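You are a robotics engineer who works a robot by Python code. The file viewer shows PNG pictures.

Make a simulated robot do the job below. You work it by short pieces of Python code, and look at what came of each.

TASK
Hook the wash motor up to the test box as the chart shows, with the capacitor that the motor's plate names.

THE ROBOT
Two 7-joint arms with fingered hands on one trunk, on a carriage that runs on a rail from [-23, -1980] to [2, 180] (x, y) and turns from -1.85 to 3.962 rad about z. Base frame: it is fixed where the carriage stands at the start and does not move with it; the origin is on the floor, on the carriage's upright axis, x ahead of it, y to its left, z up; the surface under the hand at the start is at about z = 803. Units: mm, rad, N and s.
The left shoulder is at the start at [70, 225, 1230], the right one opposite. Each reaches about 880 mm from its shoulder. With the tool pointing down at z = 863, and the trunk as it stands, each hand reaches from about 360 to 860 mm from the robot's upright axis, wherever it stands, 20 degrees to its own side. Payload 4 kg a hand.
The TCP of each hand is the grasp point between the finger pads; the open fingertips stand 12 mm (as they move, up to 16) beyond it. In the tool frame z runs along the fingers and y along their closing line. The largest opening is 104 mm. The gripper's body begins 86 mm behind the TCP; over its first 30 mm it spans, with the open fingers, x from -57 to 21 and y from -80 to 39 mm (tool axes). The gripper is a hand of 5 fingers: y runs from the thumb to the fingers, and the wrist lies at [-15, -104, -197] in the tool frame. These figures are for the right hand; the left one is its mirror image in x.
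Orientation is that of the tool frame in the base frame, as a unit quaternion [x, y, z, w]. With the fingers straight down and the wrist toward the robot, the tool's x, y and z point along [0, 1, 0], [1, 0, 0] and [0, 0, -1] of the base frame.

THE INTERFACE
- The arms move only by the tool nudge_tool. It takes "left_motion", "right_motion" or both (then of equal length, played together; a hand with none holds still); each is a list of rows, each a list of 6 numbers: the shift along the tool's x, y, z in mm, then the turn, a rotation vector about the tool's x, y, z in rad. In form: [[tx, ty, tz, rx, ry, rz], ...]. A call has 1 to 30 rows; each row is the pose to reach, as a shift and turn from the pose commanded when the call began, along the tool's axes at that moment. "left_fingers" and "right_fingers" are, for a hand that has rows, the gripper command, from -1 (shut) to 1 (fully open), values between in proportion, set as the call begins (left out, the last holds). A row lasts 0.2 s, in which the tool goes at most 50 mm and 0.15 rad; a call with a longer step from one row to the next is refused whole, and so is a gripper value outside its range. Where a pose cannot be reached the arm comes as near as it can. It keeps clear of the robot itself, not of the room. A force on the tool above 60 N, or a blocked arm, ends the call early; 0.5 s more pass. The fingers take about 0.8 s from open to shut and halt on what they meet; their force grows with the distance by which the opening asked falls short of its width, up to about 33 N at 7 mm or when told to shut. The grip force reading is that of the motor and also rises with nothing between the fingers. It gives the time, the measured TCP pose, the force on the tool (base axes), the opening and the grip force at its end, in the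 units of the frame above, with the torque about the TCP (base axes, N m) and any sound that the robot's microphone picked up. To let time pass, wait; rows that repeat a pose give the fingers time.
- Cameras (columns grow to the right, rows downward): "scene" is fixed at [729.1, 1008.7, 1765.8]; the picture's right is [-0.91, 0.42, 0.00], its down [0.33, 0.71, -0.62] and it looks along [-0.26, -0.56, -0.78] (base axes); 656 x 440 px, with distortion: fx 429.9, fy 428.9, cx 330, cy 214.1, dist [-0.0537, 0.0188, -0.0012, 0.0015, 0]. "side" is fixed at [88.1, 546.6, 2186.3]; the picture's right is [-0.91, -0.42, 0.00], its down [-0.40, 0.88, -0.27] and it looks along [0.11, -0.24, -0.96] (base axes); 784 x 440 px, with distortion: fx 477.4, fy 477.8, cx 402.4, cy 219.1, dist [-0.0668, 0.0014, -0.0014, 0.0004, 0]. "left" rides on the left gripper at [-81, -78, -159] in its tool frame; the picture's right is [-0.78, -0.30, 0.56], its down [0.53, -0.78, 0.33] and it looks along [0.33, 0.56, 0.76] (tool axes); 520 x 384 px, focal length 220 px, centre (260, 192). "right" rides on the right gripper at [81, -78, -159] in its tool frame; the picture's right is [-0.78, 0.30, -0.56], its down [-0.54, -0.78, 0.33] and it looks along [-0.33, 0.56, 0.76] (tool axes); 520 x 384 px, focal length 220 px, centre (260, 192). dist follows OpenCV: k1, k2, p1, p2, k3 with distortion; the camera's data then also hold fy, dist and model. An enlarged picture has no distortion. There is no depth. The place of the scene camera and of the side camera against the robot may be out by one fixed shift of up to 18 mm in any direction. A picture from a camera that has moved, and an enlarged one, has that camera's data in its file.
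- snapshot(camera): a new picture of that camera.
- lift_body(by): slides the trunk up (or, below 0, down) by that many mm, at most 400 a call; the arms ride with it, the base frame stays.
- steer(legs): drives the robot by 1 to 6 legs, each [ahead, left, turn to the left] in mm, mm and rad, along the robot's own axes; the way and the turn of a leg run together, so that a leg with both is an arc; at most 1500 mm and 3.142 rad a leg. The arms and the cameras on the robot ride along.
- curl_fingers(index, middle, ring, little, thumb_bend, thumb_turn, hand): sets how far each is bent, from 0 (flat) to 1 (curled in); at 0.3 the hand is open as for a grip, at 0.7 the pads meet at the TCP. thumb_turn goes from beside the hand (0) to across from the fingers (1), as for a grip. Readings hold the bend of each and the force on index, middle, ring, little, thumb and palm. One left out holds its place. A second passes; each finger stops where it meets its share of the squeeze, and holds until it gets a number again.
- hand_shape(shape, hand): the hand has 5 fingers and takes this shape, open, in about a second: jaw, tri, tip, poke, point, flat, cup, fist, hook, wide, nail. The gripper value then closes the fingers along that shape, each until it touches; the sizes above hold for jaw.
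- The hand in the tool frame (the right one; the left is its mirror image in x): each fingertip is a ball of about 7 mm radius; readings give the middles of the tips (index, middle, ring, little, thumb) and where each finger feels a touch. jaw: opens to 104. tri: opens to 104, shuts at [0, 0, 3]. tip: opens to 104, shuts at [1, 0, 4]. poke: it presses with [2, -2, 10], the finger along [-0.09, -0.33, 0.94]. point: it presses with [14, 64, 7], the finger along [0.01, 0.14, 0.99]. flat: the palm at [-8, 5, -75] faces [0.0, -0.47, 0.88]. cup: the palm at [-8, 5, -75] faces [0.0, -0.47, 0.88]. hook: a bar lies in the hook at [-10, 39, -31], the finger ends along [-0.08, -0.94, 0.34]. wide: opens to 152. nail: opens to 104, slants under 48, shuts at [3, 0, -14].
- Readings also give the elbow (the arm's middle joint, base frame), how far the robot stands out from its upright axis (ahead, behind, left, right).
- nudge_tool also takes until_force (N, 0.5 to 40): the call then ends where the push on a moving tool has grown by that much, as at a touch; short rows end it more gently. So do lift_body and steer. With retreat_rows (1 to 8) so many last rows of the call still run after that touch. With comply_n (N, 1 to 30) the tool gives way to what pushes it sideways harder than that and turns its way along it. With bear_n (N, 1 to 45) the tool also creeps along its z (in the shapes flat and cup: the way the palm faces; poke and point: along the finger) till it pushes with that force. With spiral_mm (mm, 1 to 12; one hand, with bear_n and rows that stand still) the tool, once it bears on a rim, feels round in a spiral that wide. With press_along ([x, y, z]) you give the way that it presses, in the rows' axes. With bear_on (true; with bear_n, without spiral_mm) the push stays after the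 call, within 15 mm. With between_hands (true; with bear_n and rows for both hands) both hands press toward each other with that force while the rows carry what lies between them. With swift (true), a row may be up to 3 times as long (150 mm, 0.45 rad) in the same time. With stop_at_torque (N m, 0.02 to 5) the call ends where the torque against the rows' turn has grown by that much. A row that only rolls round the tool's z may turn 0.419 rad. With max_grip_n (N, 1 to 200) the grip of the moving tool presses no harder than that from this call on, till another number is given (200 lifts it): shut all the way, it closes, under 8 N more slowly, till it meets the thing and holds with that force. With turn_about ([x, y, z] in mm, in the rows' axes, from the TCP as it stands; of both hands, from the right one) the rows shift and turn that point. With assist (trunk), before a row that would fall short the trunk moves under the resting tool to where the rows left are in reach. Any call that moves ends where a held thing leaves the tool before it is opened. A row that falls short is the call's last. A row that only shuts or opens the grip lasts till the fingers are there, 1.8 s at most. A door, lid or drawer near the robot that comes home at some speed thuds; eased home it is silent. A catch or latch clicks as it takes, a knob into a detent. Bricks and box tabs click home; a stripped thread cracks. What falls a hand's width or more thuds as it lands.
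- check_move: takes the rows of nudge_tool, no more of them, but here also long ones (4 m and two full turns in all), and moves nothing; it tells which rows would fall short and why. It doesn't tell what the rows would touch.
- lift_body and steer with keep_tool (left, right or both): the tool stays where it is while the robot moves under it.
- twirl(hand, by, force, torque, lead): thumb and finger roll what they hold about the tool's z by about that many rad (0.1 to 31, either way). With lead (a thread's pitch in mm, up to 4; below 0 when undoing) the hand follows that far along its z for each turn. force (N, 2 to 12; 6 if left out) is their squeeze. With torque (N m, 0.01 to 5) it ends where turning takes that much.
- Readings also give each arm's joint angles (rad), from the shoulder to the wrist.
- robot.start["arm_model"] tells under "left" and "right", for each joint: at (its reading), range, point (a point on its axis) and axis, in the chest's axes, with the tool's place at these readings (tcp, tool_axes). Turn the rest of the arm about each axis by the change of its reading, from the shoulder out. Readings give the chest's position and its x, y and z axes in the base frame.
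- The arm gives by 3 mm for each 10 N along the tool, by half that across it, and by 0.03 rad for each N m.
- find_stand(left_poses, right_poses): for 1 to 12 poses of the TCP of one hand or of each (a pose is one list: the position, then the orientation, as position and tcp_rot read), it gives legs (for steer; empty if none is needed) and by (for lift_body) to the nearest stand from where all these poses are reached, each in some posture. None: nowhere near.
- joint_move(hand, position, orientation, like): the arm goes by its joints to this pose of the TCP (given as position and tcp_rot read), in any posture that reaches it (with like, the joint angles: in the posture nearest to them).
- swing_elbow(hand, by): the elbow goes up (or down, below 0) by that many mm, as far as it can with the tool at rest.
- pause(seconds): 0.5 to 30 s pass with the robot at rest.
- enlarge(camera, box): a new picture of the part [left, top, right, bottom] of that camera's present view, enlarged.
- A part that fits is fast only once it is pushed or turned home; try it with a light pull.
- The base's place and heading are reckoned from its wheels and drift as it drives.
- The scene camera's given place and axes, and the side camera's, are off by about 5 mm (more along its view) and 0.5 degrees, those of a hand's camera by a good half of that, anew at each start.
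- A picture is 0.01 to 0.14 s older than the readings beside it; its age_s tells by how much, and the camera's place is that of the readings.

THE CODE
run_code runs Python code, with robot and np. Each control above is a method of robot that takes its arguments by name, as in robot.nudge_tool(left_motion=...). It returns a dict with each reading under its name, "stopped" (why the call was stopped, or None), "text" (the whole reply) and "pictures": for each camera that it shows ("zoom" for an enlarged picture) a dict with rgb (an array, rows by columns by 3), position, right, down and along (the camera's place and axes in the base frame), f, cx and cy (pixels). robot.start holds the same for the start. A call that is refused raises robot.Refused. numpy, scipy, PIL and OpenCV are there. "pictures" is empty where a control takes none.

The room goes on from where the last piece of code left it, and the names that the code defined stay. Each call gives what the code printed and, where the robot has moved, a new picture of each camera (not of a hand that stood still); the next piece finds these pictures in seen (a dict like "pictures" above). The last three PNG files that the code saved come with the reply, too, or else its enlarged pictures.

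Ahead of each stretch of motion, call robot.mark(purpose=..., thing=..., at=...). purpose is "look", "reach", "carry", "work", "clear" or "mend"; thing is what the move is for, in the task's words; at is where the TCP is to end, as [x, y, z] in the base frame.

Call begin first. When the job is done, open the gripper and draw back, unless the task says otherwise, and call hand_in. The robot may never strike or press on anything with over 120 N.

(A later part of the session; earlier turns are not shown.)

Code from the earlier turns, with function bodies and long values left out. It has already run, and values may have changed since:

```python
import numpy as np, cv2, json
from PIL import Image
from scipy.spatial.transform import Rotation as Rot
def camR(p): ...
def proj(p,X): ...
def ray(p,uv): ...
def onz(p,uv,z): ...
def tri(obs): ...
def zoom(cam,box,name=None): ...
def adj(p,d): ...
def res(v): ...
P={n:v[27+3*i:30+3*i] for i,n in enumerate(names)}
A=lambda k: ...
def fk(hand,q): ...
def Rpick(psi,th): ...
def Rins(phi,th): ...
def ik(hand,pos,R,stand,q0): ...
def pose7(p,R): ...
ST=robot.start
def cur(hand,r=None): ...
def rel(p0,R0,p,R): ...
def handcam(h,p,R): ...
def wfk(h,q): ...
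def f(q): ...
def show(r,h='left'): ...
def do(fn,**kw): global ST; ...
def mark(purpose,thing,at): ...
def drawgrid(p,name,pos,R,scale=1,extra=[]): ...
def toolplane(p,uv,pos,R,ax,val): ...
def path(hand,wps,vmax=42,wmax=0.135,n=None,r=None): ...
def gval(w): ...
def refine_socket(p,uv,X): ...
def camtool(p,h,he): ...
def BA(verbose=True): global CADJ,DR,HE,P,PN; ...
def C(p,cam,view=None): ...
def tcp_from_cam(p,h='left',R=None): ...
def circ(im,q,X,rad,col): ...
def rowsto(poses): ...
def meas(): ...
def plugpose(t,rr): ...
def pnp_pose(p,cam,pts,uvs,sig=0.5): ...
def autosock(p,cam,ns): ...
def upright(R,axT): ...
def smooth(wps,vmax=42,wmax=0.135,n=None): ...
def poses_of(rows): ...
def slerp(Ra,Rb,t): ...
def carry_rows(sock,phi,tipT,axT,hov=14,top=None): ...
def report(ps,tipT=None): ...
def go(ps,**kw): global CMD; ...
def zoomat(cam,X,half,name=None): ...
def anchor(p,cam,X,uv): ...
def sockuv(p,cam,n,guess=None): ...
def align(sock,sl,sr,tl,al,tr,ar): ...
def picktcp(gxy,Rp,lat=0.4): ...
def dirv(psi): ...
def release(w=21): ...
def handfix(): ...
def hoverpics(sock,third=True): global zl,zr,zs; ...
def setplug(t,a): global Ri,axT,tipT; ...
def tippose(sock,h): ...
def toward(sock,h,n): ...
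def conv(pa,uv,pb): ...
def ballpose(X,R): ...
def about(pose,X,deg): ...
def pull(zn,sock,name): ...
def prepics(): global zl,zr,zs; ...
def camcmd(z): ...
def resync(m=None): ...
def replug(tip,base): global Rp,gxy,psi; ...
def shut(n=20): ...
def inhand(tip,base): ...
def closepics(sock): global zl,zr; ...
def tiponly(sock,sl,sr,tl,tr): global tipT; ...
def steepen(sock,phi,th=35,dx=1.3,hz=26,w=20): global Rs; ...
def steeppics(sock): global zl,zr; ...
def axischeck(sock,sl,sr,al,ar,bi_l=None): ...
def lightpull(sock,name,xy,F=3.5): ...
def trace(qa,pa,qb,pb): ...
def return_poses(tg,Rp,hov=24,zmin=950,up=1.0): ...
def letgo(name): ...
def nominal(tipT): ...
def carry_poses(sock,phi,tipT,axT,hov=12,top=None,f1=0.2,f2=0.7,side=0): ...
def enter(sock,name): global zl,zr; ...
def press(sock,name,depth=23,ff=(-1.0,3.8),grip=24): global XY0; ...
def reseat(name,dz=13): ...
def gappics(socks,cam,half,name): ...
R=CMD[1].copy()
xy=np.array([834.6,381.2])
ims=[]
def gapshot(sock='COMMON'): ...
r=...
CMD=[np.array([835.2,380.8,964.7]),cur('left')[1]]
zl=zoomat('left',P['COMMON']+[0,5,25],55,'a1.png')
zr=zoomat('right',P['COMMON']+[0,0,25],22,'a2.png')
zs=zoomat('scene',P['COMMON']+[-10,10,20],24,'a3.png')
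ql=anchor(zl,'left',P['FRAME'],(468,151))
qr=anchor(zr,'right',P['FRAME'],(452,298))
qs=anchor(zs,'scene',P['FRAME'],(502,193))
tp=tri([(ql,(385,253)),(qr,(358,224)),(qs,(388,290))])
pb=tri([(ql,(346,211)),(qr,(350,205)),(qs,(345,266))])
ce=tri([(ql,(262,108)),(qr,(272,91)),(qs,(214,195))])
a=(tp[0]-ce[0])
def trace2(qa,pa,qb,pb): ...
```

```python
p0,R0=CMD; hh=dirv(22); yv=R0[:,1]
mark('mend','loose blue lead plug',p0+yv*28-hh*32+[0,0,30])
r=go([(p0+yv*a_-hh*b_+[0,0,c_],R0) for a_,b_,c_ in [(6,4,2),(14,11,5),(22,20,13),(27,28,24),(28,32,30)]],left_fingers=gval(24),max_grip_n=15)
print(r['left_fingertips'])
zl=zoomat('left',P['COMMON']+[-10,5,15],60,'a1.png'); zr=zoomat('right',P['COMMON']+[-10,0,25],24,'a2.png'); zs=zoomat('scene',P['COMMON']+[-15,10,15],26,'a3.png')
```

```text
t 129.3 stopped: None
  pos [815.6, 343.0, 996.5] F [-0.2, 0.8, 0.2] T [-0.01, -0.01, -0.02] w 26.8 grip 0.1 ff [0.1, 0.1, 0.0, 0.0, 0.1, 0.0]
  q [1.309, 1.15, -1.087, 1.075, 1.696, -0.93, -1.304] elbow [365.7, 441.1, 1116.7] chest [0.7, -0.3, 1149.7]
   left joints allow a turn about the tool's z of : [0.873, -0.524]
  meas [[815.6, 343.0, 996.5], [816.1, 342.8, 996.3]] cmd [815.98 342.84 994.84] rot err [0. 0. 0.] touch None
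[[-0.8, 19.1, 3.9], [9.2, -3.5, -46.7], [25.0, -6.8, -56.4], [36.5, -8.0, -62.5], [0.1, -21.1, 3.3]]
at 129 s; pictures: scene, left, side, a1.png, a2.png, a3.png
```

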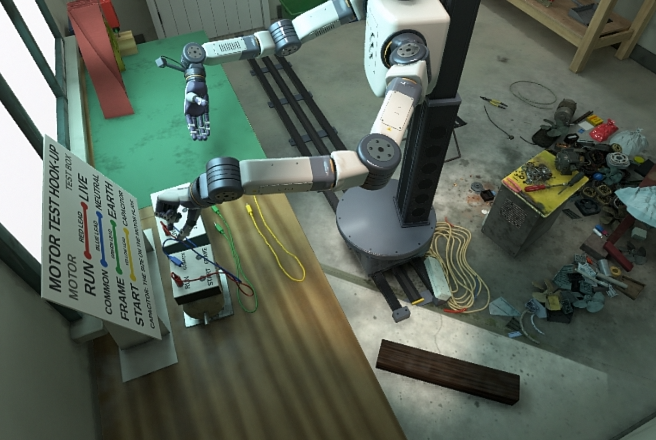

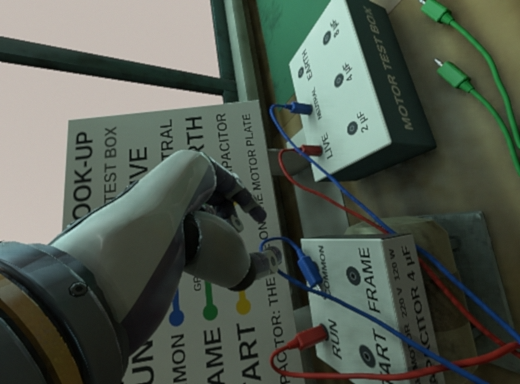

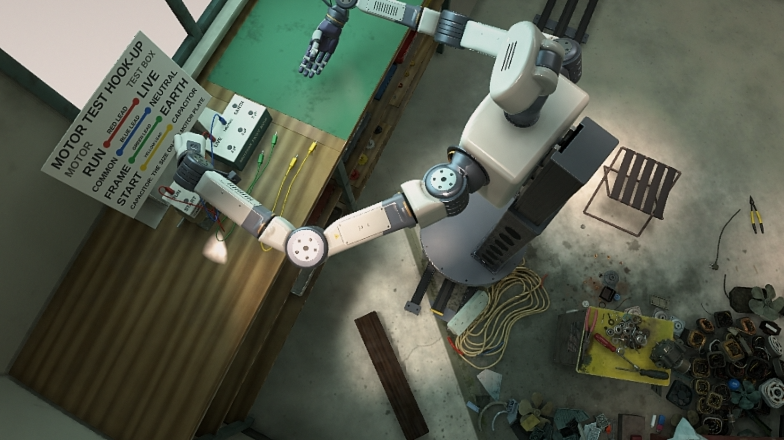

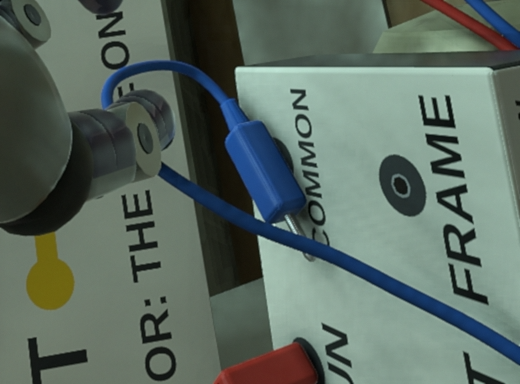

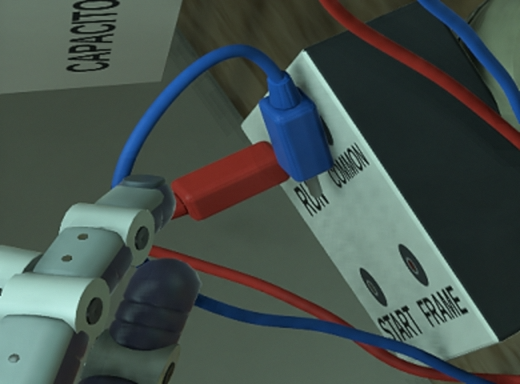

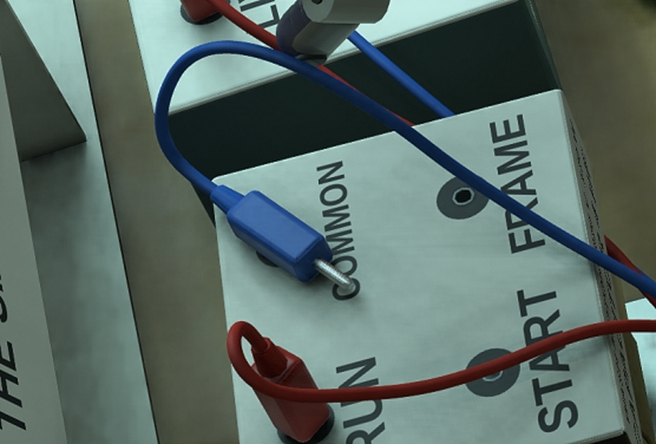

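```python
ql=anchor(zl,'left',P['FRAME'],(402,186)); qr=anchor(zr,'right',P['FRAME'],(412,265)); qs=anchor(zs,'scene',P['FRAME'],(462,198))
tp=tri([(ql,(312,260)),(qr,(317,198)),(qs,(354,290))]); ce=tri([(ql,(229,100)),(qr,(277,74)),(qs,(214,191))])
print(tp,ce,sep='\n'); a=(tp[0]-ce[0]); print(np.linalg.norm(a),a/np.linalg.norm(a),np.degrees(np.arctan2(a[1],a[0])))
SC=[(214,191),(185,168),(166,140),(163,105),(177,70),(210,48),(255,49),(305,68),(350,95),(400,128),(470,180),(540,225),(600,256),(655,292)]
trace2(qr,[(262,58),(235,50),(195,65),(160,100),(130,150),(120,180)],qs,SC[:8])
trace2(ql,[(200,75),(165,66),(125,73),(106,100),(165,175),(230,212),(320,252),(420,300),(515,360)],qs,SC)
trace2(qr,[(205,301),(280,320),(350,335),(420,358)],qs,SC[7:])
for i in (0,4): print(CMD[0]+CMD[1]@np.array(ST['left_fingertips'][i]))
```

```text
(array([819.87, 408.73, 941.25]), [0.9210931470596705, 0.2744447266997001, 0.8403042064137967])
(array([848.43, 361.14, 940.94]), [0.5442537152571272, 0.25445188983199873, 0.33941054659334674])
55.49699767339656 [-0.51  0.86  0.01] 120.9727564784968
[852.74 354.49 943.43] 0.1 tool [ 1.83  2.65 64.19]
[852.02 330.67 953.06] 0.0 tool [-0.51 24.52 50.91]
[854.1  341.08 960.67] 0.8 tool [ 8.66 15.68 48.  ]
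[851.84 349.82 970.88] 0.1 tool [15.51  6.78 40.27]
[849.15 378.71 978.93] 0.0 tool [ 27.01 -20.98  38.35]
[837.25 352.34 988.98] 0.0 tool [15.66 -0.91 18.2 ]
[814.46 352.28 971.02] 0.0 tool [-11.96  -9.45  20.66]
[854.22 346.92 959.37] 0.1 tool [ 9.79 10.3  50.35]
[833.05 348.15 985.05] 0.1 tool [ 8.92  1.39 18.28]
[831.96 354.94 993.03] 0.0 tool [14.78 -5.28 12.6 ]
[846.4  380.06 970.46] 0.1 tool [ 20.47 -23.31  44.09]
[796.91 385.48 980.8 ] 0.1 tool [ -9.4  -46.76  10.26]
[785.24 396.51 965.86] 0.1 tool [-23.45 -61.41  18.56]
[772.8  408.13 951.46] 0.3 tool [-37.58 -76.91  26.12]
[760.14 420.07 941.69] 0.0 tool [-49.12 -92.77  29.84]
[802.72 379.05 985.72] 0.1 tool [ -4.15 -38.59   8.  ]
[789.85 391.59 971.5 ] 0.1 tool [-18.22 -55.1   15.37]
[777.72 403.59 956.87] 0.2 tool [-32.14 -70.84  23.36]
[762.17 417.69 942.12] 0.0 tool [-48.07 -89.8   30.07]
[824.59 325.69 991.29]
[809.95 363.14 992.09]
at 129 s; pictures: none, as the robot has not moved
```

```python
p0,R0=CMD; RB=Rins(102,45)
ps=poses_of(smooth([(p0+[-8,-22,0],slerp(R0,RB,0.12)),(np.array([812,305,1000.]),slerp(R0,RB,0.5)),(np.array([832,325,1000.]),RB)],vmax=20))
report(ps); c=robot.check_move(left_motion=rowsto(ps+[(np.array([835,381,946.]),RB)])); print(c['text'][:200])
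if 'every row is in reach' in c:
    mark('mend','loose blue lead plug',ps[-1][0]); r=go(ps)
    zl=zoomat('left',P['COMMON']+[-10,0,10],60,'a1.png'); zr=zoomat('right',P['COMMON']+[-10,0,25],24,'a2.png'); zs=zoomat('scene',P['COMMON']+[-15,0,15],28,'a3.png')
```

```text
[811. 332. 995.] tip  cam [ 635.  332. 1077.] wrist [ 674.  380. 1164.]
[808. 319. 995.] tip  cam [ 632.  295. 1076.] wrist [ 664.  347. 1163.]
[808. 313. 996.] tip  cam [ 637.  266. 1075.] wrist [ 661.  319. 1164.]
[809. 308. 998.] tip  cam [ 645.  238. 1074.] wrist [ 662.  293. 1164.]
[811. 306. 999.] tip  cam [ 656.  213. 1074.] wrist [ 665.  268. 1164.]
[ 812.  305. 1000.] tip  cam [ 670.  192. 1071.] wrist [ 672.  246. 1163.]
[ 814.  306. 1000.] tip  cam [ 688.  175. 1068.] wrist [ 681.  227. 1161.]
[ 818.  308. 1000.] tip  cam [ 709.  160. 1065.] wrist [ 695.  210. 1159.]
[ 821.  312. 1000.] tip  cam [ 732.  150. 1062.] wrist [ 711.  196. 1156.]
[ 826.  317. 1000.] tip  cam [ 758.  144. 1059.] wrist [ 731.  185. 1153.]
[ 830.  322. 1000.] tip  cam [ 780.  142. 1056.] wrist [ 748.  179. 1151.]
[ 832.  325. 1000.] tip  cam [ 791.  143. 1055.] wrist [ 757.  177. 1150.]
every row is in reach
left fingertips at the last pose, as now bent (base frame): [[853.0, 388.0, 945.0], [837.0, 354.0, 987.0], [833.0, 358.0, 1005.0], [831.0, 361.0, 1017.0], [814.0, 379.0, 945.0]]
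t 132.2 stopped: None
  pos [832.4, 326.0, 1002.3] F [0.5, -0.6, -0.3] T [-0.01, -0.01, 0.01] w 26.8 grip 0.1 ff [0.0, 0.1, 0.0, 0.0, 0.0, 0.1]
  q [1.485, 0.646, -1.332, 0.796, 0.436, -1.475, 0.368] elbow [459.2, 290.9, 1126.4] chest [0.5, -0.3, 1146.8]
   left joints allow a turn about the tool's z of : [0.698, -0.698]
  meas [[832.4, 326.0, 1002.3], [832.2, 324.6, 1000.5]] cmd [ 832.  325. 1000.] rot err [ 0.06  0.09 -0.1 ] touch None
at 132 s; pictures: scene, left, side, a1.png, a2.png, a3.png
```

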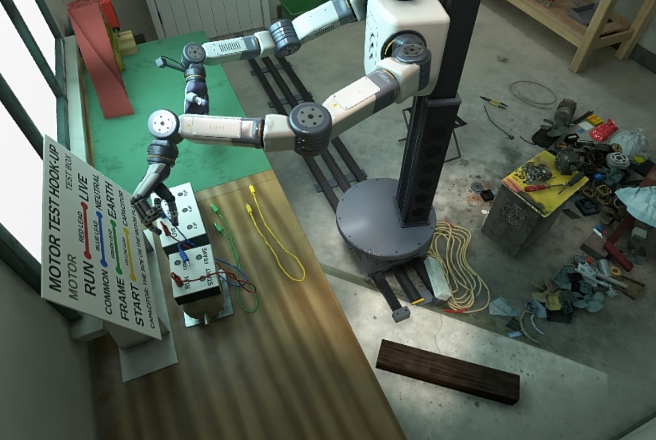

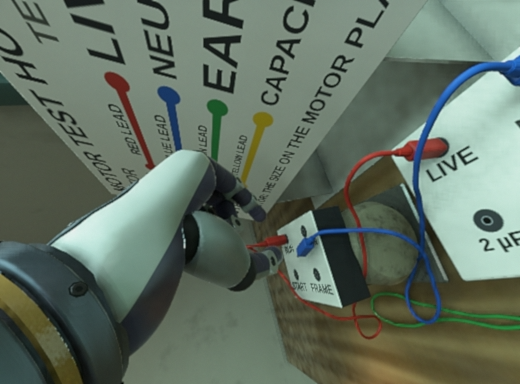

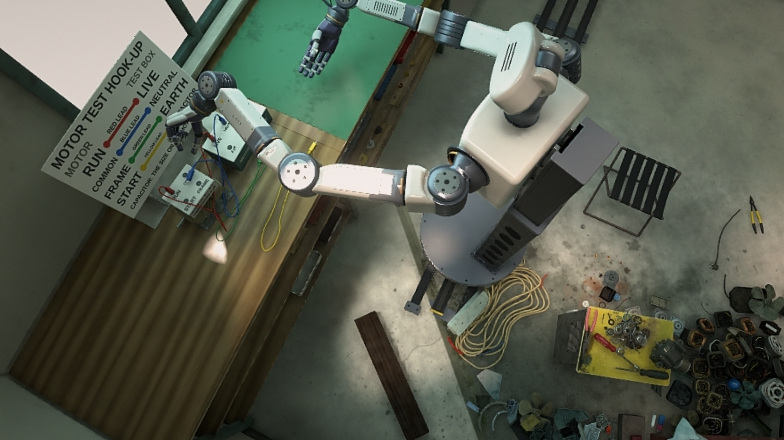

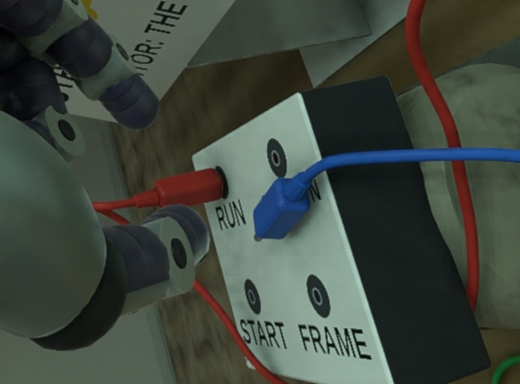

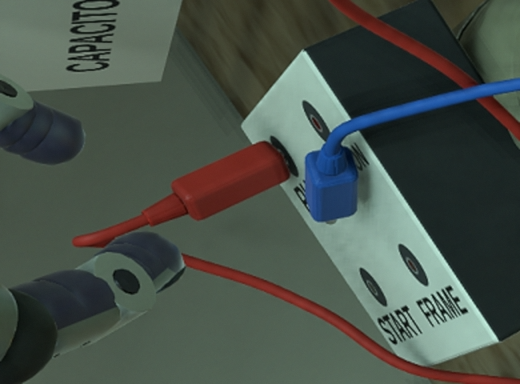

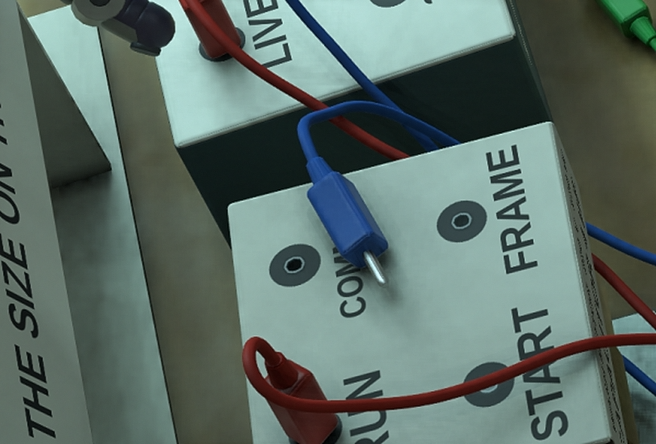

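```python
ql=anchor(zl,'left',P['FRAME'],(318,296.5)); qr=anchor(zr,'right',P['FRAME'],(412,265)); qs=anchor(zs,'scene',P['FRAME'],(461.5,221))
tp=tri([(ql,(257,238)),(qr,(332,222)),(qs,(383,284))]); ce=tri([(ql,(305,178)),(qr,(332,146)),(qs,(313,158))])
print(tp,ce,sep='\n'); a=(tp[0]-ce[0]); print(np.linalg.norm(a),a/np.linalg.norm(a),np.degrees(np.arctan2(a[1],a[0])))
gxy,psi=plugpose(tp[0],ce[0]); gxy=gxy-dirv(psi)[:2]*4; print(gxy,psi)
print('left cam offset',ql['position']-C(zl,'left')['position'],tcp_from_cam(zl)+ql['position']-C(zl,'left')['position']-CMD[0])
RB=Rins(psi,45); Xb=np.r_[gxy,P['COMMON'][2]+7.9]; pk=ballpose(Xb,RB); print(pk[0])
RI=Rpick(-12,45); pB=np.array([np.sin(np.radians(45)),0,np.cos(np.radians(45))]); print(RI@pB,RB@pB)
tipB=RB.T@(tp[0]-pk[0]); print(tipB)
test=[(pk[0]+[0,0,25],RB),pk,(pk[0]+[0,0,45],RB),(pk[0]+[0,-10,75],slerp(RB,RI,0.5)),(P['COMMON']+[0,0,14]-RI@tipB,RI),(P['COMMON']+[0,0,-30]-RI@tipB,RI)]
report(test,tipB); print(robot.check_move(left_motion=rowsto(test))['text'][:300]); print(np.degrees(Rot.from_matrix(RI@RB.T).as_rotvec()))
```

```text
(array([811.38, 405.82, 942.68]), [0.3155874989052672, 0.7788129731859418, 0.46966116777059363])
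(array([821.67, 351.93, 942.93]), [0.4561225945899795, 0.5047412698699634, 0.18140161373736027])
54.867581287671285 [-0.19  0.98 -0.  ] 100.80728928739737
[817.66 372.91] 100.80728928739737
left cam offset [-0.08  0.19  0.38] [-1.52 -1.71  2.55]
[818.42 370.54 945.7 ]
[ 0. -0. -1.] [-0.19  0.98 -0.  ]
[23.3  -0.3  27.57]
[818. 371. 971.] tip [811. 406. 968.] cam [ 774.  189. 1026.] wrist [ 740.  225. 1121.]
[818. 371. 946.] tip [811. 406. 943.] cam [ 774.  189. 1001.] wrist [ 740.  225. 1096.]
[818. 371. 991.] tip [811. 406. 988.] cam [ 774.  189. 1046.] wrist [ 740.  225. 1141.]
[ 818.  361. 1021.] tip [807. 382. 994.] cam [ 793.  222. 1156.] wrist [ 701.  267. 1186.]
[833. 383. 985.] tip [835. 383. 949.] cam [ 762.  319. 1155.] wrist [ 664.  313. 1114.]
[833. 383. 941.] tip [835. 383. 905.] cam [ 762.  319. 1111.] wrist [ 664.  313. 1070.]
every row is in reach
left fingertips at the last pose, as now bent (base frame): [[839.0, 402.0, 940.0], [793.0, 388.0, 970.0], [775.0, 389.0, 965.0], [763.0, 390.0, 961.0], [830.0, 364.0, 941.0]]
[-67.41 -66.02  52.21]
at 132 s; pictures: scene, side
```

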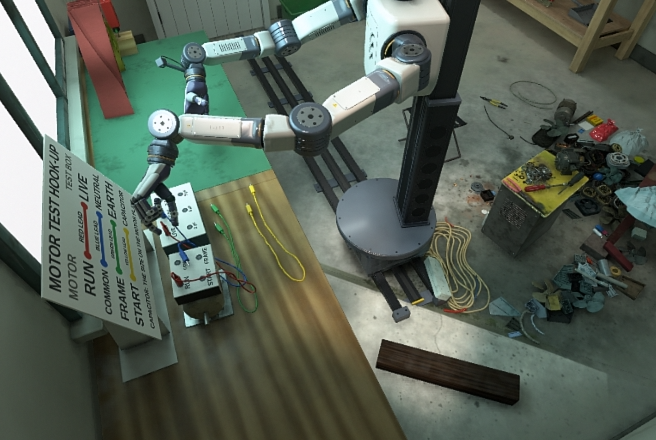

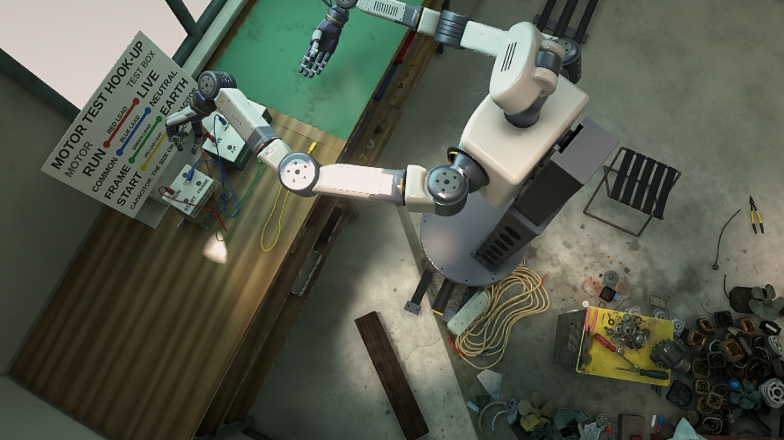

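```python
CMD[0]=CMD[0]+[-0.3,-0.5,1.4]
mark('mend','loose blue lead plug',pk[0])
r=go(poses_of(smooth([(pk[0]+[1,-10,30],RB),(pk[0]+[0,0,8],RB)],vmax=22)))
zl=zoom('left',[225,185,315,285],'a1.png'); zr=zoomat('right',Xb+[0,0,5],18,'a2.png'); zs=zoomat('scene',Xb+[0,0,5],16,'a3.png')
print(r['left_fingertips'])
```

```text
t 133.6 stopped: None
  pos [819.9, 370.9, 954.9] F [-0.2, -0.2, 0.2] T [0.0, 0.0, -0.01] w 26.8 grip 0.0 ff [0.1, 0.0, 0.0, 0.0, 0.0, 0.0]
  q [1.377, 0.775, -1.33, 0.911, 0.436, -1.398, 0.424] elbow [438.7, 332.9, 1106.8] chest [-0.6, 0.8, 1152.7]
   left joints allow a turn about the tool's z of : [0.873, -0.873]
  meas [[819.9, 370.9, 954.9], [817.9, 370.7, 953.6]] cmd [818.42 370.54 953.7 ] rot err [ 0.11 -0.    0.25] touch None
[[-0.8, 19.1, 3.9], [9.2, -3.5, -46.7], [25.0, -6.8, -56.4], [36.5, -8.0, -62.5], [0.3, -20.0, 2.5]]
at 134 s; pictures: scene, left, side, a1.png, a2.png, a3.png
```

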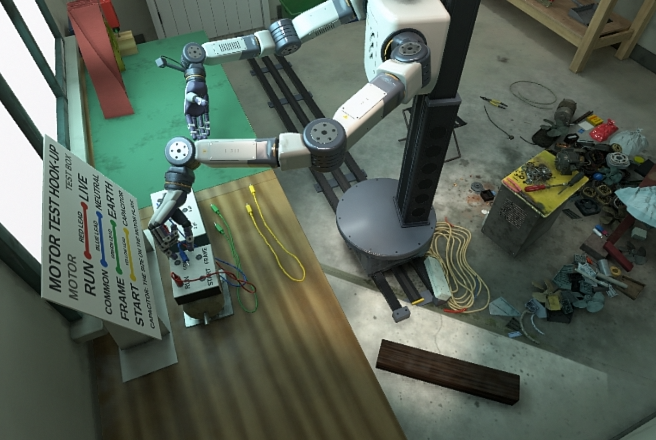

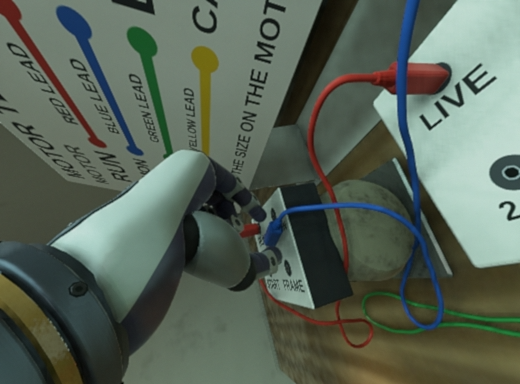

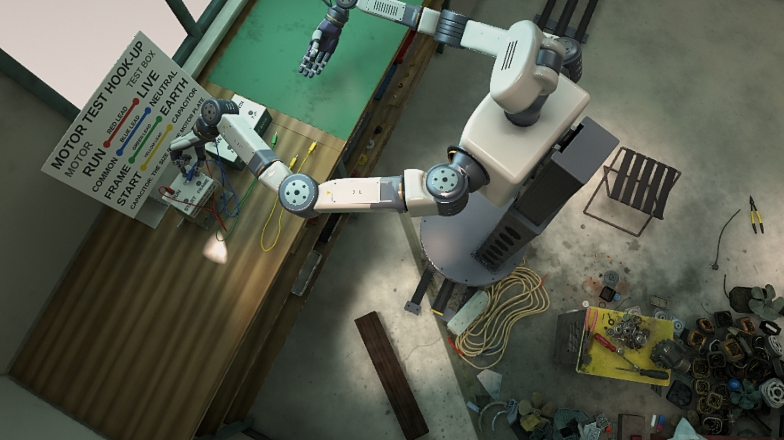

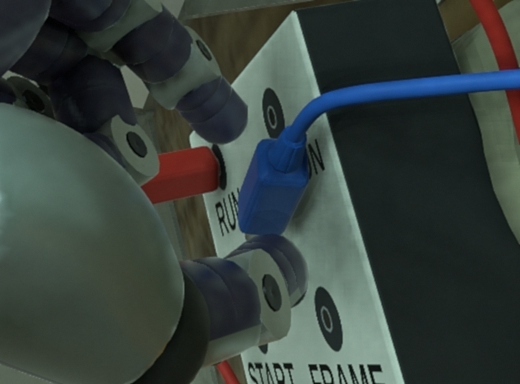

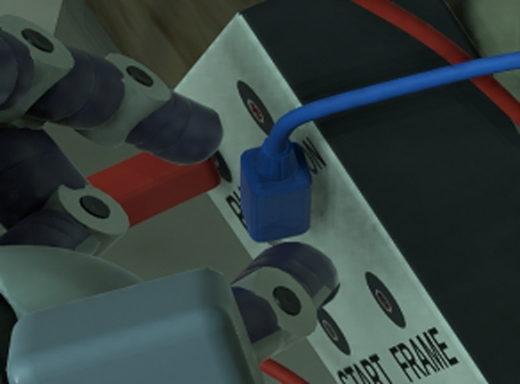

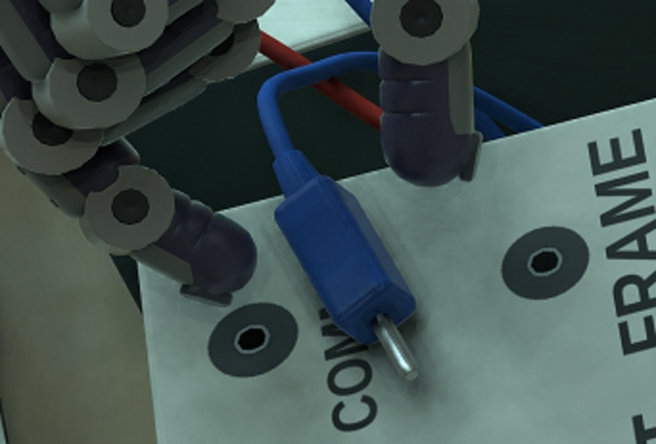

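```python
ql=anchor(zl,'left',P['FRAME'],(328,319)); qr=anchor(zr,'right',P['FRAME'],(385,299)); qs=anchor(zs,'scene',P['FRAME'],(545,262))
bi=tri([(ql,(217,112)),(qr,(190,132)),(qs,(222,256))]); bt=tri([(ql,(273,268)),(qr,(300,276)),(qs,(420,148))]); print(bi,bt,sep='\n')
tp=tri([(ql,(247,233)),(qr,(277,243)),(qs,(413,379))]); ce=tri([(ql,(294,132)),(qr,(276,141)),(qs,(284,155))]); print(tp,ce,sep='\n')
mid=(bi[0]+bt[0])/2; g2,ps2=plugpose(tp[0],ce[0]); g2=g2-dirv(ps2)[:2]*4; print('mid',mid,'want',g2,ps2)
dxy=np.r_[g2-mid[:2],0]; print(dxy)
if np.linalg.norm(dxy)<3.5:
    b=CMD[0]+dxy; dz=mid[2]-(P['COMMON'][2]+7.6)
    r=go([(b-[0,0,h],RB) for h in [dz-5,dz-2.5,dz-1.2,dz-0.4,dz+0.3]],until_force=2)
    if r['stopped']: CMD=[np.r_[b[:2],meas()[:,2].mean()],RB.copy()]
    r=shut(15)
    zl=zoom('left',[225,185,315,285],'a1.png'); zr=zoomat('right',Xb+[0,0,5],18,'a2.png'); zs=zoomat('scene',Xb+[0,0,5],16,'a3.png')
```

```text
(array([835.74, 375.04, 950.98]), [1.1884612559392465, 0.456835935474225, 0.9142954524333752])
(array([797.64, 367.65, 951.23]), [0.19963404426763381, 1.2399798677961307, 1.3842694121217074])
(array([811.64, 407.22, 942.66]), [1.3199565866249061, 0.9342418672778918, 0.38742153378226835])
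(array([821.85, 352.6 , 943.03]), [0.30229055342509803, 0.3515443068551491, 0.08582157456400163])
mid [816.69 371.34 951.1 ] want [817.8  374.29] 100.58391789230892
[1.11 2.95 0.  ]
t 134.8 stopped: None
  pos [821.1, 374.2, 945.7] F [-0.4, -0.2, -0.5] T [0.0, 0.04, -0.03] w 26.8 grip 0.0 ff [0.1, 0.1, 0.0, 0.1, 0.0, 0.0]
  q [1.367, 0.773, -1.33, 0.892, 0.433, -1.377, 0.426] elbow [440.0, 330.9, 1106.9] chest [-0.6, 0.9, 1152.7]
   left joints allow a turn about the tool's z of : [0.873, -0.873]
  meas [[821.1, 374.2, 945.7], [819.5, 375.6, 946.9]] cmd [819.53 373.49 945.22] rot err [ 0.11 -0.    0.25] touch None
t 136.6 stopped: None
  pos [820.7, 373.7, 945.4] F [1.1, -0.2, 1.2] T [-0.01, 0.01, -0.03] w 7.3 grip 11.9 ff [2.0, 0.0, 0.0, 0.0, 1.7, 0.0]
  q [1.365, 0.771, -1.33, 0.892, 0.433, -1.377, 0.428] elbow [438.1, 331.6, 1103.3] chest [-0.8, 0.7, 1152.7]
   left joints allow a turn about the tool's z of : [0.873, -0.873]
  meas [[820.7, 373.7, 945.4], [819.3, 374.0, 945.8]] cmd [819.53 373.49 945.22] rot err [ 0.11 -0.    0.25] touch [[-1.4, 11.6, 7.8], None, None, None, [-1.2, -8.3, 7.1]]
[[0.5, 14.3, 4.7], [9.2, -3.5, -46.7], [25.0, -6.8, -56.4], [36.5, -8.0, -62.5], [0.6, -11.0, 3.2]] [0.63, 0.93, 0.95, 0.96, 0.68, 1.0]
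at 137 s; pictures: scene, left, side, a1.png, a2.png, a3.png
```

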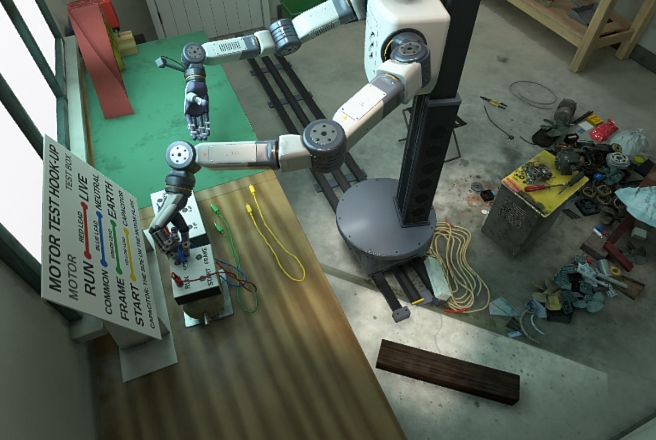

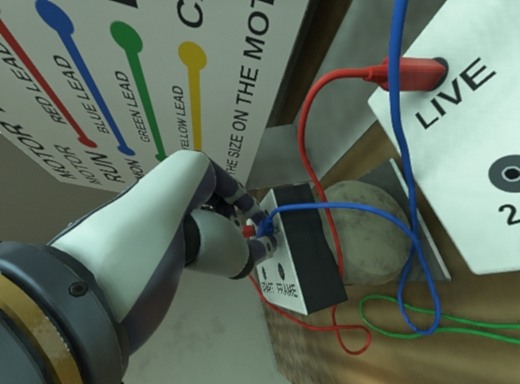

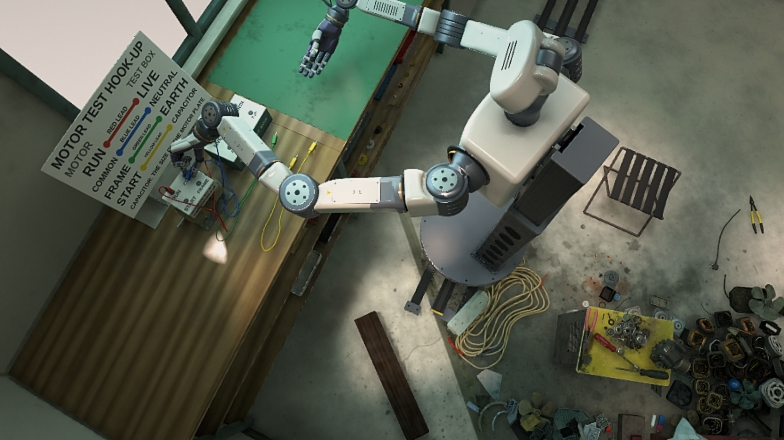

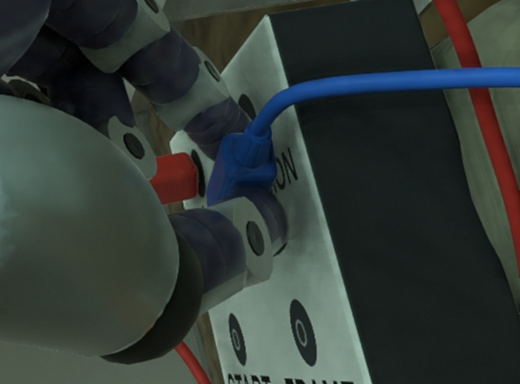

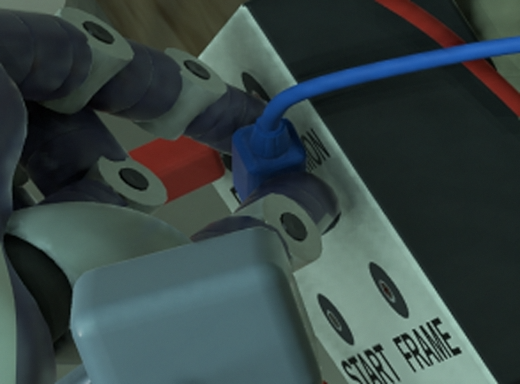

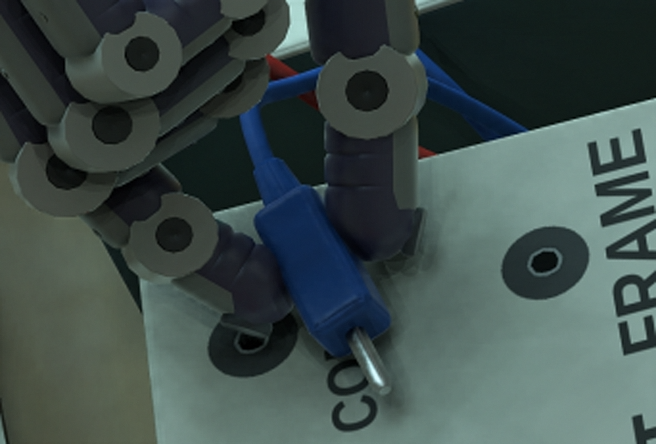

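```python
b=CMD[0]+[0,0,1.0]
r=go([(b,RB)]*4,left_fingers=-1,max_grip_n=15); print(r['left_fingertips'],r['left_bend'])
zl=zoom('left',[225,185,315,285],'a1.png'); zr=zoomat('right',Xb+[0,0,5],18,'a2.png'); zs=zoomat('scene',Xb+[0,0,5],16,'a3.png')
```

```text
t 138.0 stopped: None
  pos [819.4, 373.1, 946.5] F [0.3, -0.2, 0.0] T [0.0, -0.02, 0.01] w 10.7 grip 7.0 ff [6.2, 0.0, 0.1, 0.0, 6.0, 0.0]
  q [1.367, 0.773, -1.328, 0.895, 0.433, -1.379, 0.428] elbow [437.2, 332.0, 1103.4] chest [-0.6, 0.9, 1152.7]
   left joints allow a turn about the tool's z of : [0.873, -0.873]
  meas [[819.4, 373.1, 946.5], [819.4, 374.4, 947.4]] cmd [819.53 373.49 946.22] rot err [ 0.11 -0.    0.25] touch [[0.7, 8.2, 4.6], None, None, None, [-0.9, -4.9, 3.1]]
[[-0.6, 10.6, 3.9], [8.6, -2.1, -58.2], [24.9, -5.9, -65.0], [36.9, -5.8, -70.3], [0.1, -10.1, 2.0]] [0.66, 1.0, 1.0, 1.0, 0.67, 1.0]
at 138 s; pictures: scene, side, a1.png, a2.png, a3.png
```

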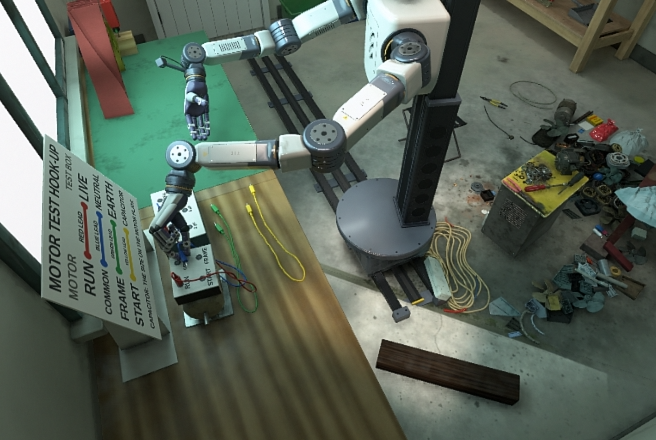

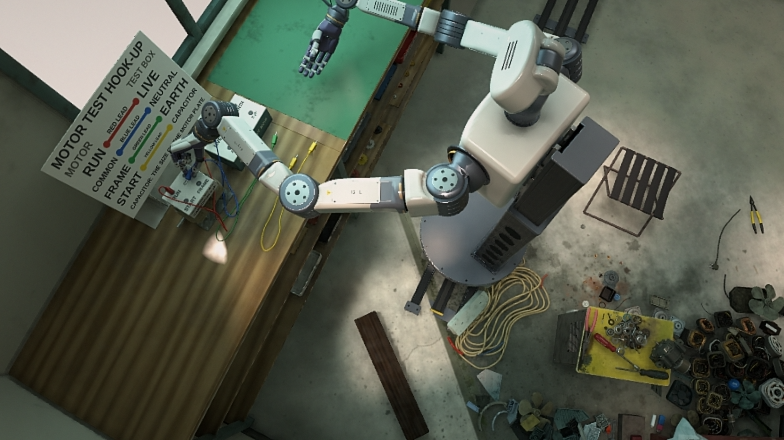

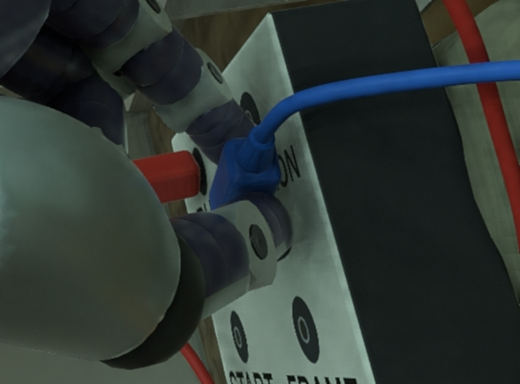

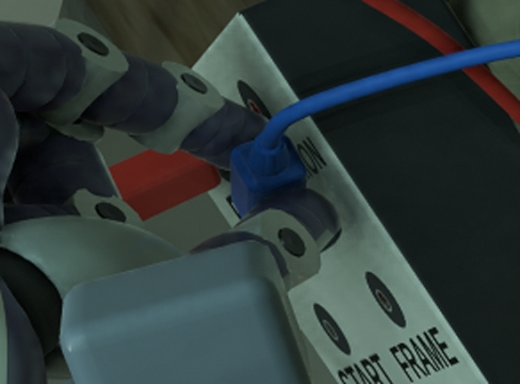

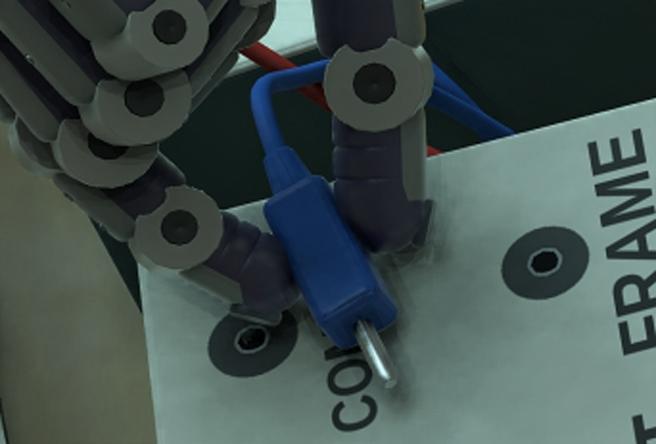

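```python
b=CMD[0].copy(); mark('mend','loose blue lead plug',b+[0,0,12])
r=go([(b+[0,0,h],RB) for h in [2,5,9,12]],left_fingers=-1,max_grip_n=16); print(r['left_fingertips'],r['left_bend'])
zl=zoom('left',[225,185,315,285],'a1.png'); zr=zoomat('right',Xb+[0,0,15],18,'a2.png'); zs=zoomat('scene',Xb+[0,0,12],16,'a3.png')
```

```text
t 139.2 stopped: None
  pos [818.3, 374.5, 959.3] F [-0.1, 0.3, 0.4] T [-0.02, 0.02, -0.01] w 10.8 grip 7.5 ff [6.0, 0.1, 0.0, 0.0, 6.0, 0.0]
  q [1.382, 0.78, -1.321, 0.908, 0.435, -1.396, 0.408] elbow [440.6, 339.2, 1108.1] chest [-0.6, 1.0, 1152.7]
   left joints allow a turn about the tool's z of : [0.873, -0.873]
  meas [[818.3, 374.5, 959.3], [818.6, 375.0, 958.7]] cmd [819.53 373.49 958.22] rot err [ 0.11 -0.    0.25] touch [[-0.6, 8.5, 2.3], None, None, None, [-1.3, -4.9, 2.5]]
[[-0.6, 10.6, 3.9], [8.6, -2.1, -58.2], [24.6, -4.3, -64.3], [37.4, -4.7, -69.2], [0.1, -10.1, 2.0]] [0.66, 1.0, 1.0, 1.0, 0.67, 1.0]
at 139 s; pictures: scene, left, side, a1.png, a2.png, a3.png
```

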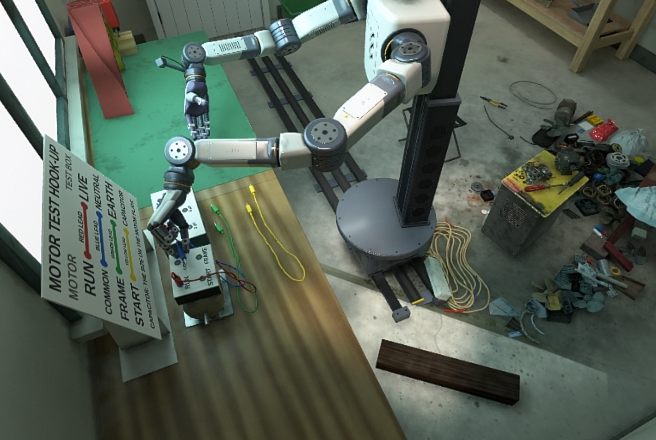

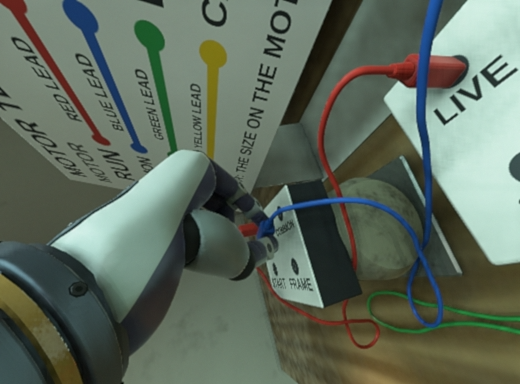

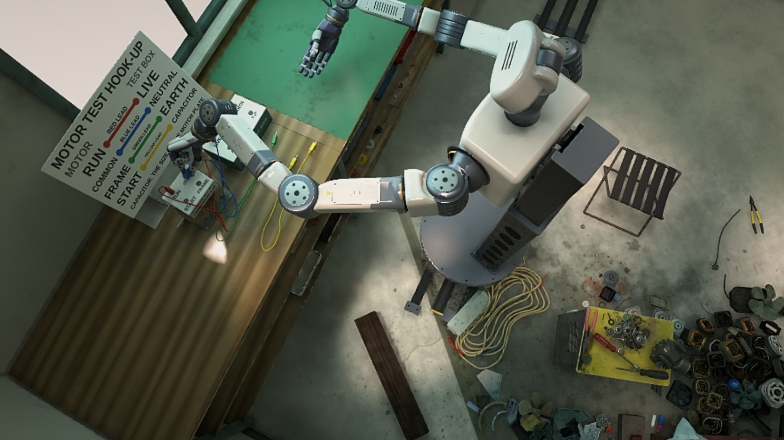

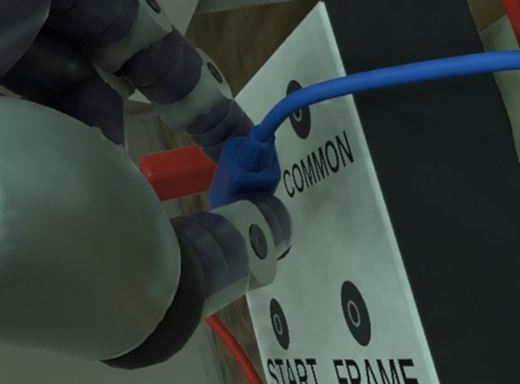

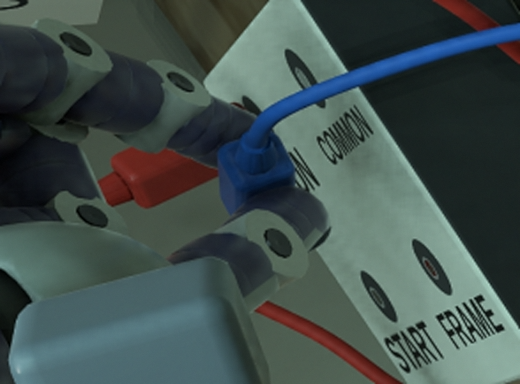

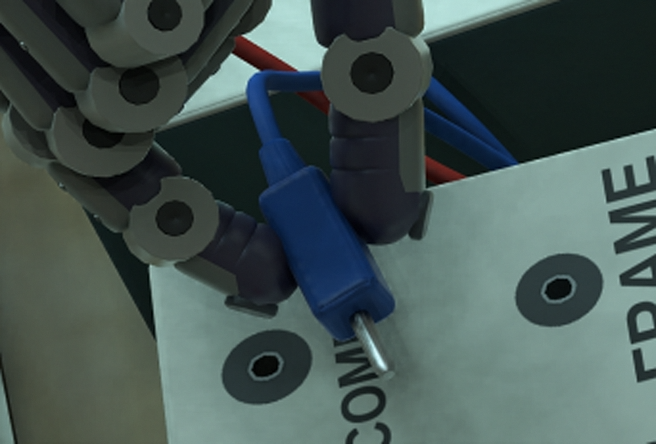

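```python
ql=anchor(zl,'left',P['FRAME'],(356,313)); qr=anchor(zr,'right',P['FRAME'],(432,266)); qs=anchor(zs,'scene',P['FRAME'],(558,289))
ce=tri([(ql,(261,134)),(qr,(259,134)),(qs,(274,143))]); print(ce)
o,d_=ray(qs,(388,377)); w=o-ce[0]; B_=w@d_; disc=B_**2-(w@w-54.3**2); cands=[o+d_*(-B_+s_*np.sqrt(disc)) for s_ in(-1,1)]; print(cands)
tp=min(cands,key=lambda x:abs(x[2]-ce[0][2])); a=(tp-ce[0])/np.linalg.norm(tp-ce[0])
tipT=CMD[1].T@(tp-CMD[0]); axT=CMD[1].T@a; print(tipT,axT)
Ri=upright(RI,axT); end=P['COMMON']+[0,0,14]-Ri@tipT; p0,R0=CMD
ps=poses_of(smooth([(p0+[0,-3,28],slerp(R0,Ri,0.15)),(np.array([820,366,1008.]),slerp(R0,Ri,0.55)),(end+[-3,-3,16],slerp(R0,Ri,0.96)),(end,Ri)],vmax=25))
report(ps,tipT)
for p_,R_ in ps[::2]: print('knuckles',[(p_+R_@np.array(k)).round().tolist() for k in [(17,45,-29),(34,39,-30),(49,27,-41),(58,30,-85)]])
print(robot.check_move(left_motion=rowsto(ps))['text'][:100])
```

```text
(array([822.55, 353.48, 956.36]), [0.885273122691405, 1.016572051206255, 0.35196414328504655])
[array([814.72, 407.15, 953.79]), array([819.93, 371.01, 905.04])]
[20.88  1.58 27.15] [0.67 0.04 0.74]
[820. 373. 967.] tip [814. 406. 961.] cam [ 779.  192. 1029.] wrist [ 740.  231. 1120.]
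[820. 371. 982.] tip [812. 403. 972.] cam [ 786.  194. 1056.] wrist [ 738.  237. 1140.]
[820. 370. 990.] tip [811. 400. 977.] cam [ 792.  198. 1076.] wrist [ 734.  244. 1153.]
[820. 369. 996.] tip [810. 397. 979.] cam [ 797.  203. 1095.] wrist [ 729.  251. 1162.]
[ 820.  368. 1001.] tip [809. 394. 981.] cam [ 800.  209. 1112.] wrist [ 724.  257. 1169.]
[ 820.  367. 1005.] tip [809. 391. 982.] cam [ 801.  217. 1128.] wrist [ 718.  264. 1175.]
[ 820.  366. 1007.] tip [810. 387. 982.] cam [ 801.  226. 1141.] wrist [ 711.  271. 1177.]
[ 820.  366. 1008.] tip [811. 384. 980.] cam [ 800.  237. 1152.] wrist [ 704.  277. 1177.]
[ 821.  367. 1008.] tip [812. 382. 978.] cam [ 797.  249. 1161.] wrist [ 697.  284. 1175.]
[ 822.  369. 1007.] tip [815. 381. 976.] cam [ 793.  262. 1168.] wrist [ 691.  291. 1171.]
[ 823.  371. 1006.] tip [819. 380. 973.] cam [ 789.  277. 1173.] wrist [ 685.  298. 1165.]
[ 826.  375. 1004.] tip [823. 380. 970.] cam [ 784.  292. 1175.] wrist [ 680.  305. 1158.]
[ 828.  378. 1001.] tip [828. 381. 967.] cam [ 778.  307. 1176.] wrist [ 675.  311. 1149.]
[831. 381. 995.] tip [833. 382. 961.] cam [ 773.  318. 1171.] wrist [ 672.  315. 1138.]
[833. 383. 983.] tip [835. 383. 949.] cam [ 772.  324. 1159.] wrist [ 672.  317. 1124.]
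knuckles [[864.0, 376.0, 1002.0], [855.0, 386.0, 1014.0], [842.0, 387.0, 1031.0], [848.0, 365.0, 1070.0]]
knuckles [[856.0, 385.0, 1029.0], [844.0, 396.0, 1037.0], [828.0, 398.0, 1052.0], [831.0, 384.0, 1095.0]]
knuckles [[847.0, 395.0, 1042.0], [833.0, 404.0, 1046.0], [814.0, 406.0, 1058.0], [811.0, 400.0, 1103.0]]
knuckles [[836.0, 403.0, 1046.0], [820.0, 411.0, 1047.0], [800.0, 412.0, 1055.0], [790.0, 412.0, 1099.0]]
knuckles [[825.0, 412.0, 1041.0], [808.0, 417.0, 1038.0], [787.0, 416.0, 1043.0], [770.0, 422.0, 1085.0]]
knuckles [[817.0, 421.0, 1031.0], [800.0, 423.0, 1025.0], [778.0, 420.0, 1027.0], [754.0, 429.0, 1064.0]]
knuckles [[811.0, 430.0, 1016.0], [796.0, 428.0, 1007.0], [775.0, 422.0, 1006.0], [743.0, 433.0, 1037.0]]
knuckles [[811.0, 434.0, 992.0], [796.0, 431.0, 981.0], [776.0, 423.0, 980.0], [741.0, 434.0, 1006.0]]
every row is in reach
left fingertips at the last pose, as now bent (base frame): [[839.0, 395.0, 98
at 139 s; pictures: scene, side
```

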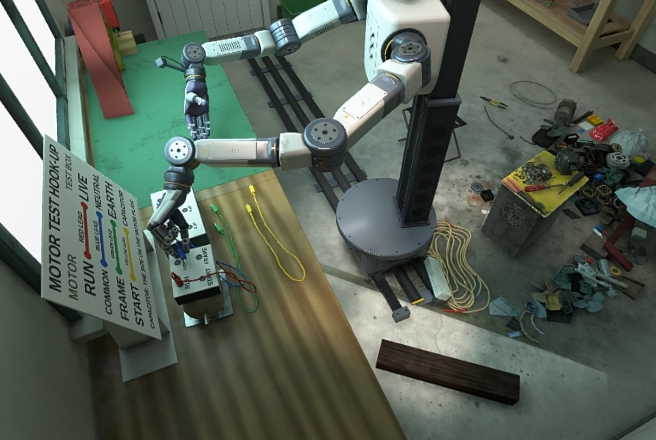

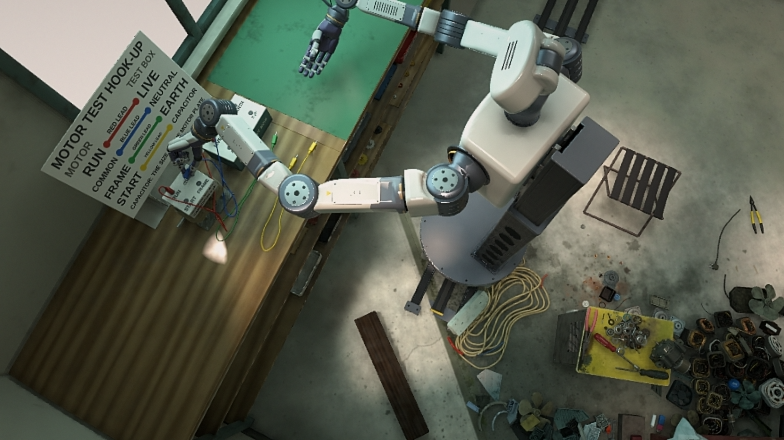

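```python
mark('carry','blue lead plug back to COMMON',ps[-1][0])
r=go(ps); print(r['left_fingertips'])
zl=zoomat('left',P['COMMON']+[0,0,20],40,'a1.png'); zr=zoomat('right',P['COMMON']+[0,0,28],20,'a2.png'); zs=zoomat('scene',P['COMMON']+[0,0,25],20,'a3.png')
for z_,c_ in((zl,'left'),(zr,'right'),(zs,'scene')): print(proj(C(z_,c_),[P['COMMON'],P['COMMON']+[0,0,14]]))
```

```text
t 142.6 stopped: None
  pos [833.1, 383.7, 984.5] F [-0.1, -0.3, 0.0] T [0.01, 0.0, 0.0] w 10.8 grip 7.4 ff [6.1, 0.0, 0.1, 0.1, 6.0, 0.0]
  q [1.093, 1.068, -0.895, 1.278, 0.501, -1.265, 2.1] elbow [372.8, 424.4, 1076.3] chest [1.3, -0.5, 1146.5]
   left joints allow a turn about the tool's z of : [2.618, -1.222]
  meas [[833.1, 383.7, 984.5], [834.1, 383.6, 982.7]] cmd [832.67 383.03 983.49] rot err [-0.06  0.2   0.11] touch [[-1.1, 8.4, 2.4], None, None, None, [-0.9, -5.2, 2.9]]
[[-0.6, 10.6, 3.9], [8.6, -2.1, -58.2], [24.6, -4.3, -64.3], [37.4, -4.7, -69.2], [0.1, -10.1, 2.0]]
[[248.76 226.72]
 [257.15 203.14]]
[[379.57 141.51]
 [321.5  167.97]]
[[362.75 283.57]
 [343.92 247.6 ]]
at 143 s; pictures: scene, left, side, a1.png, a2.png, a3.png
```

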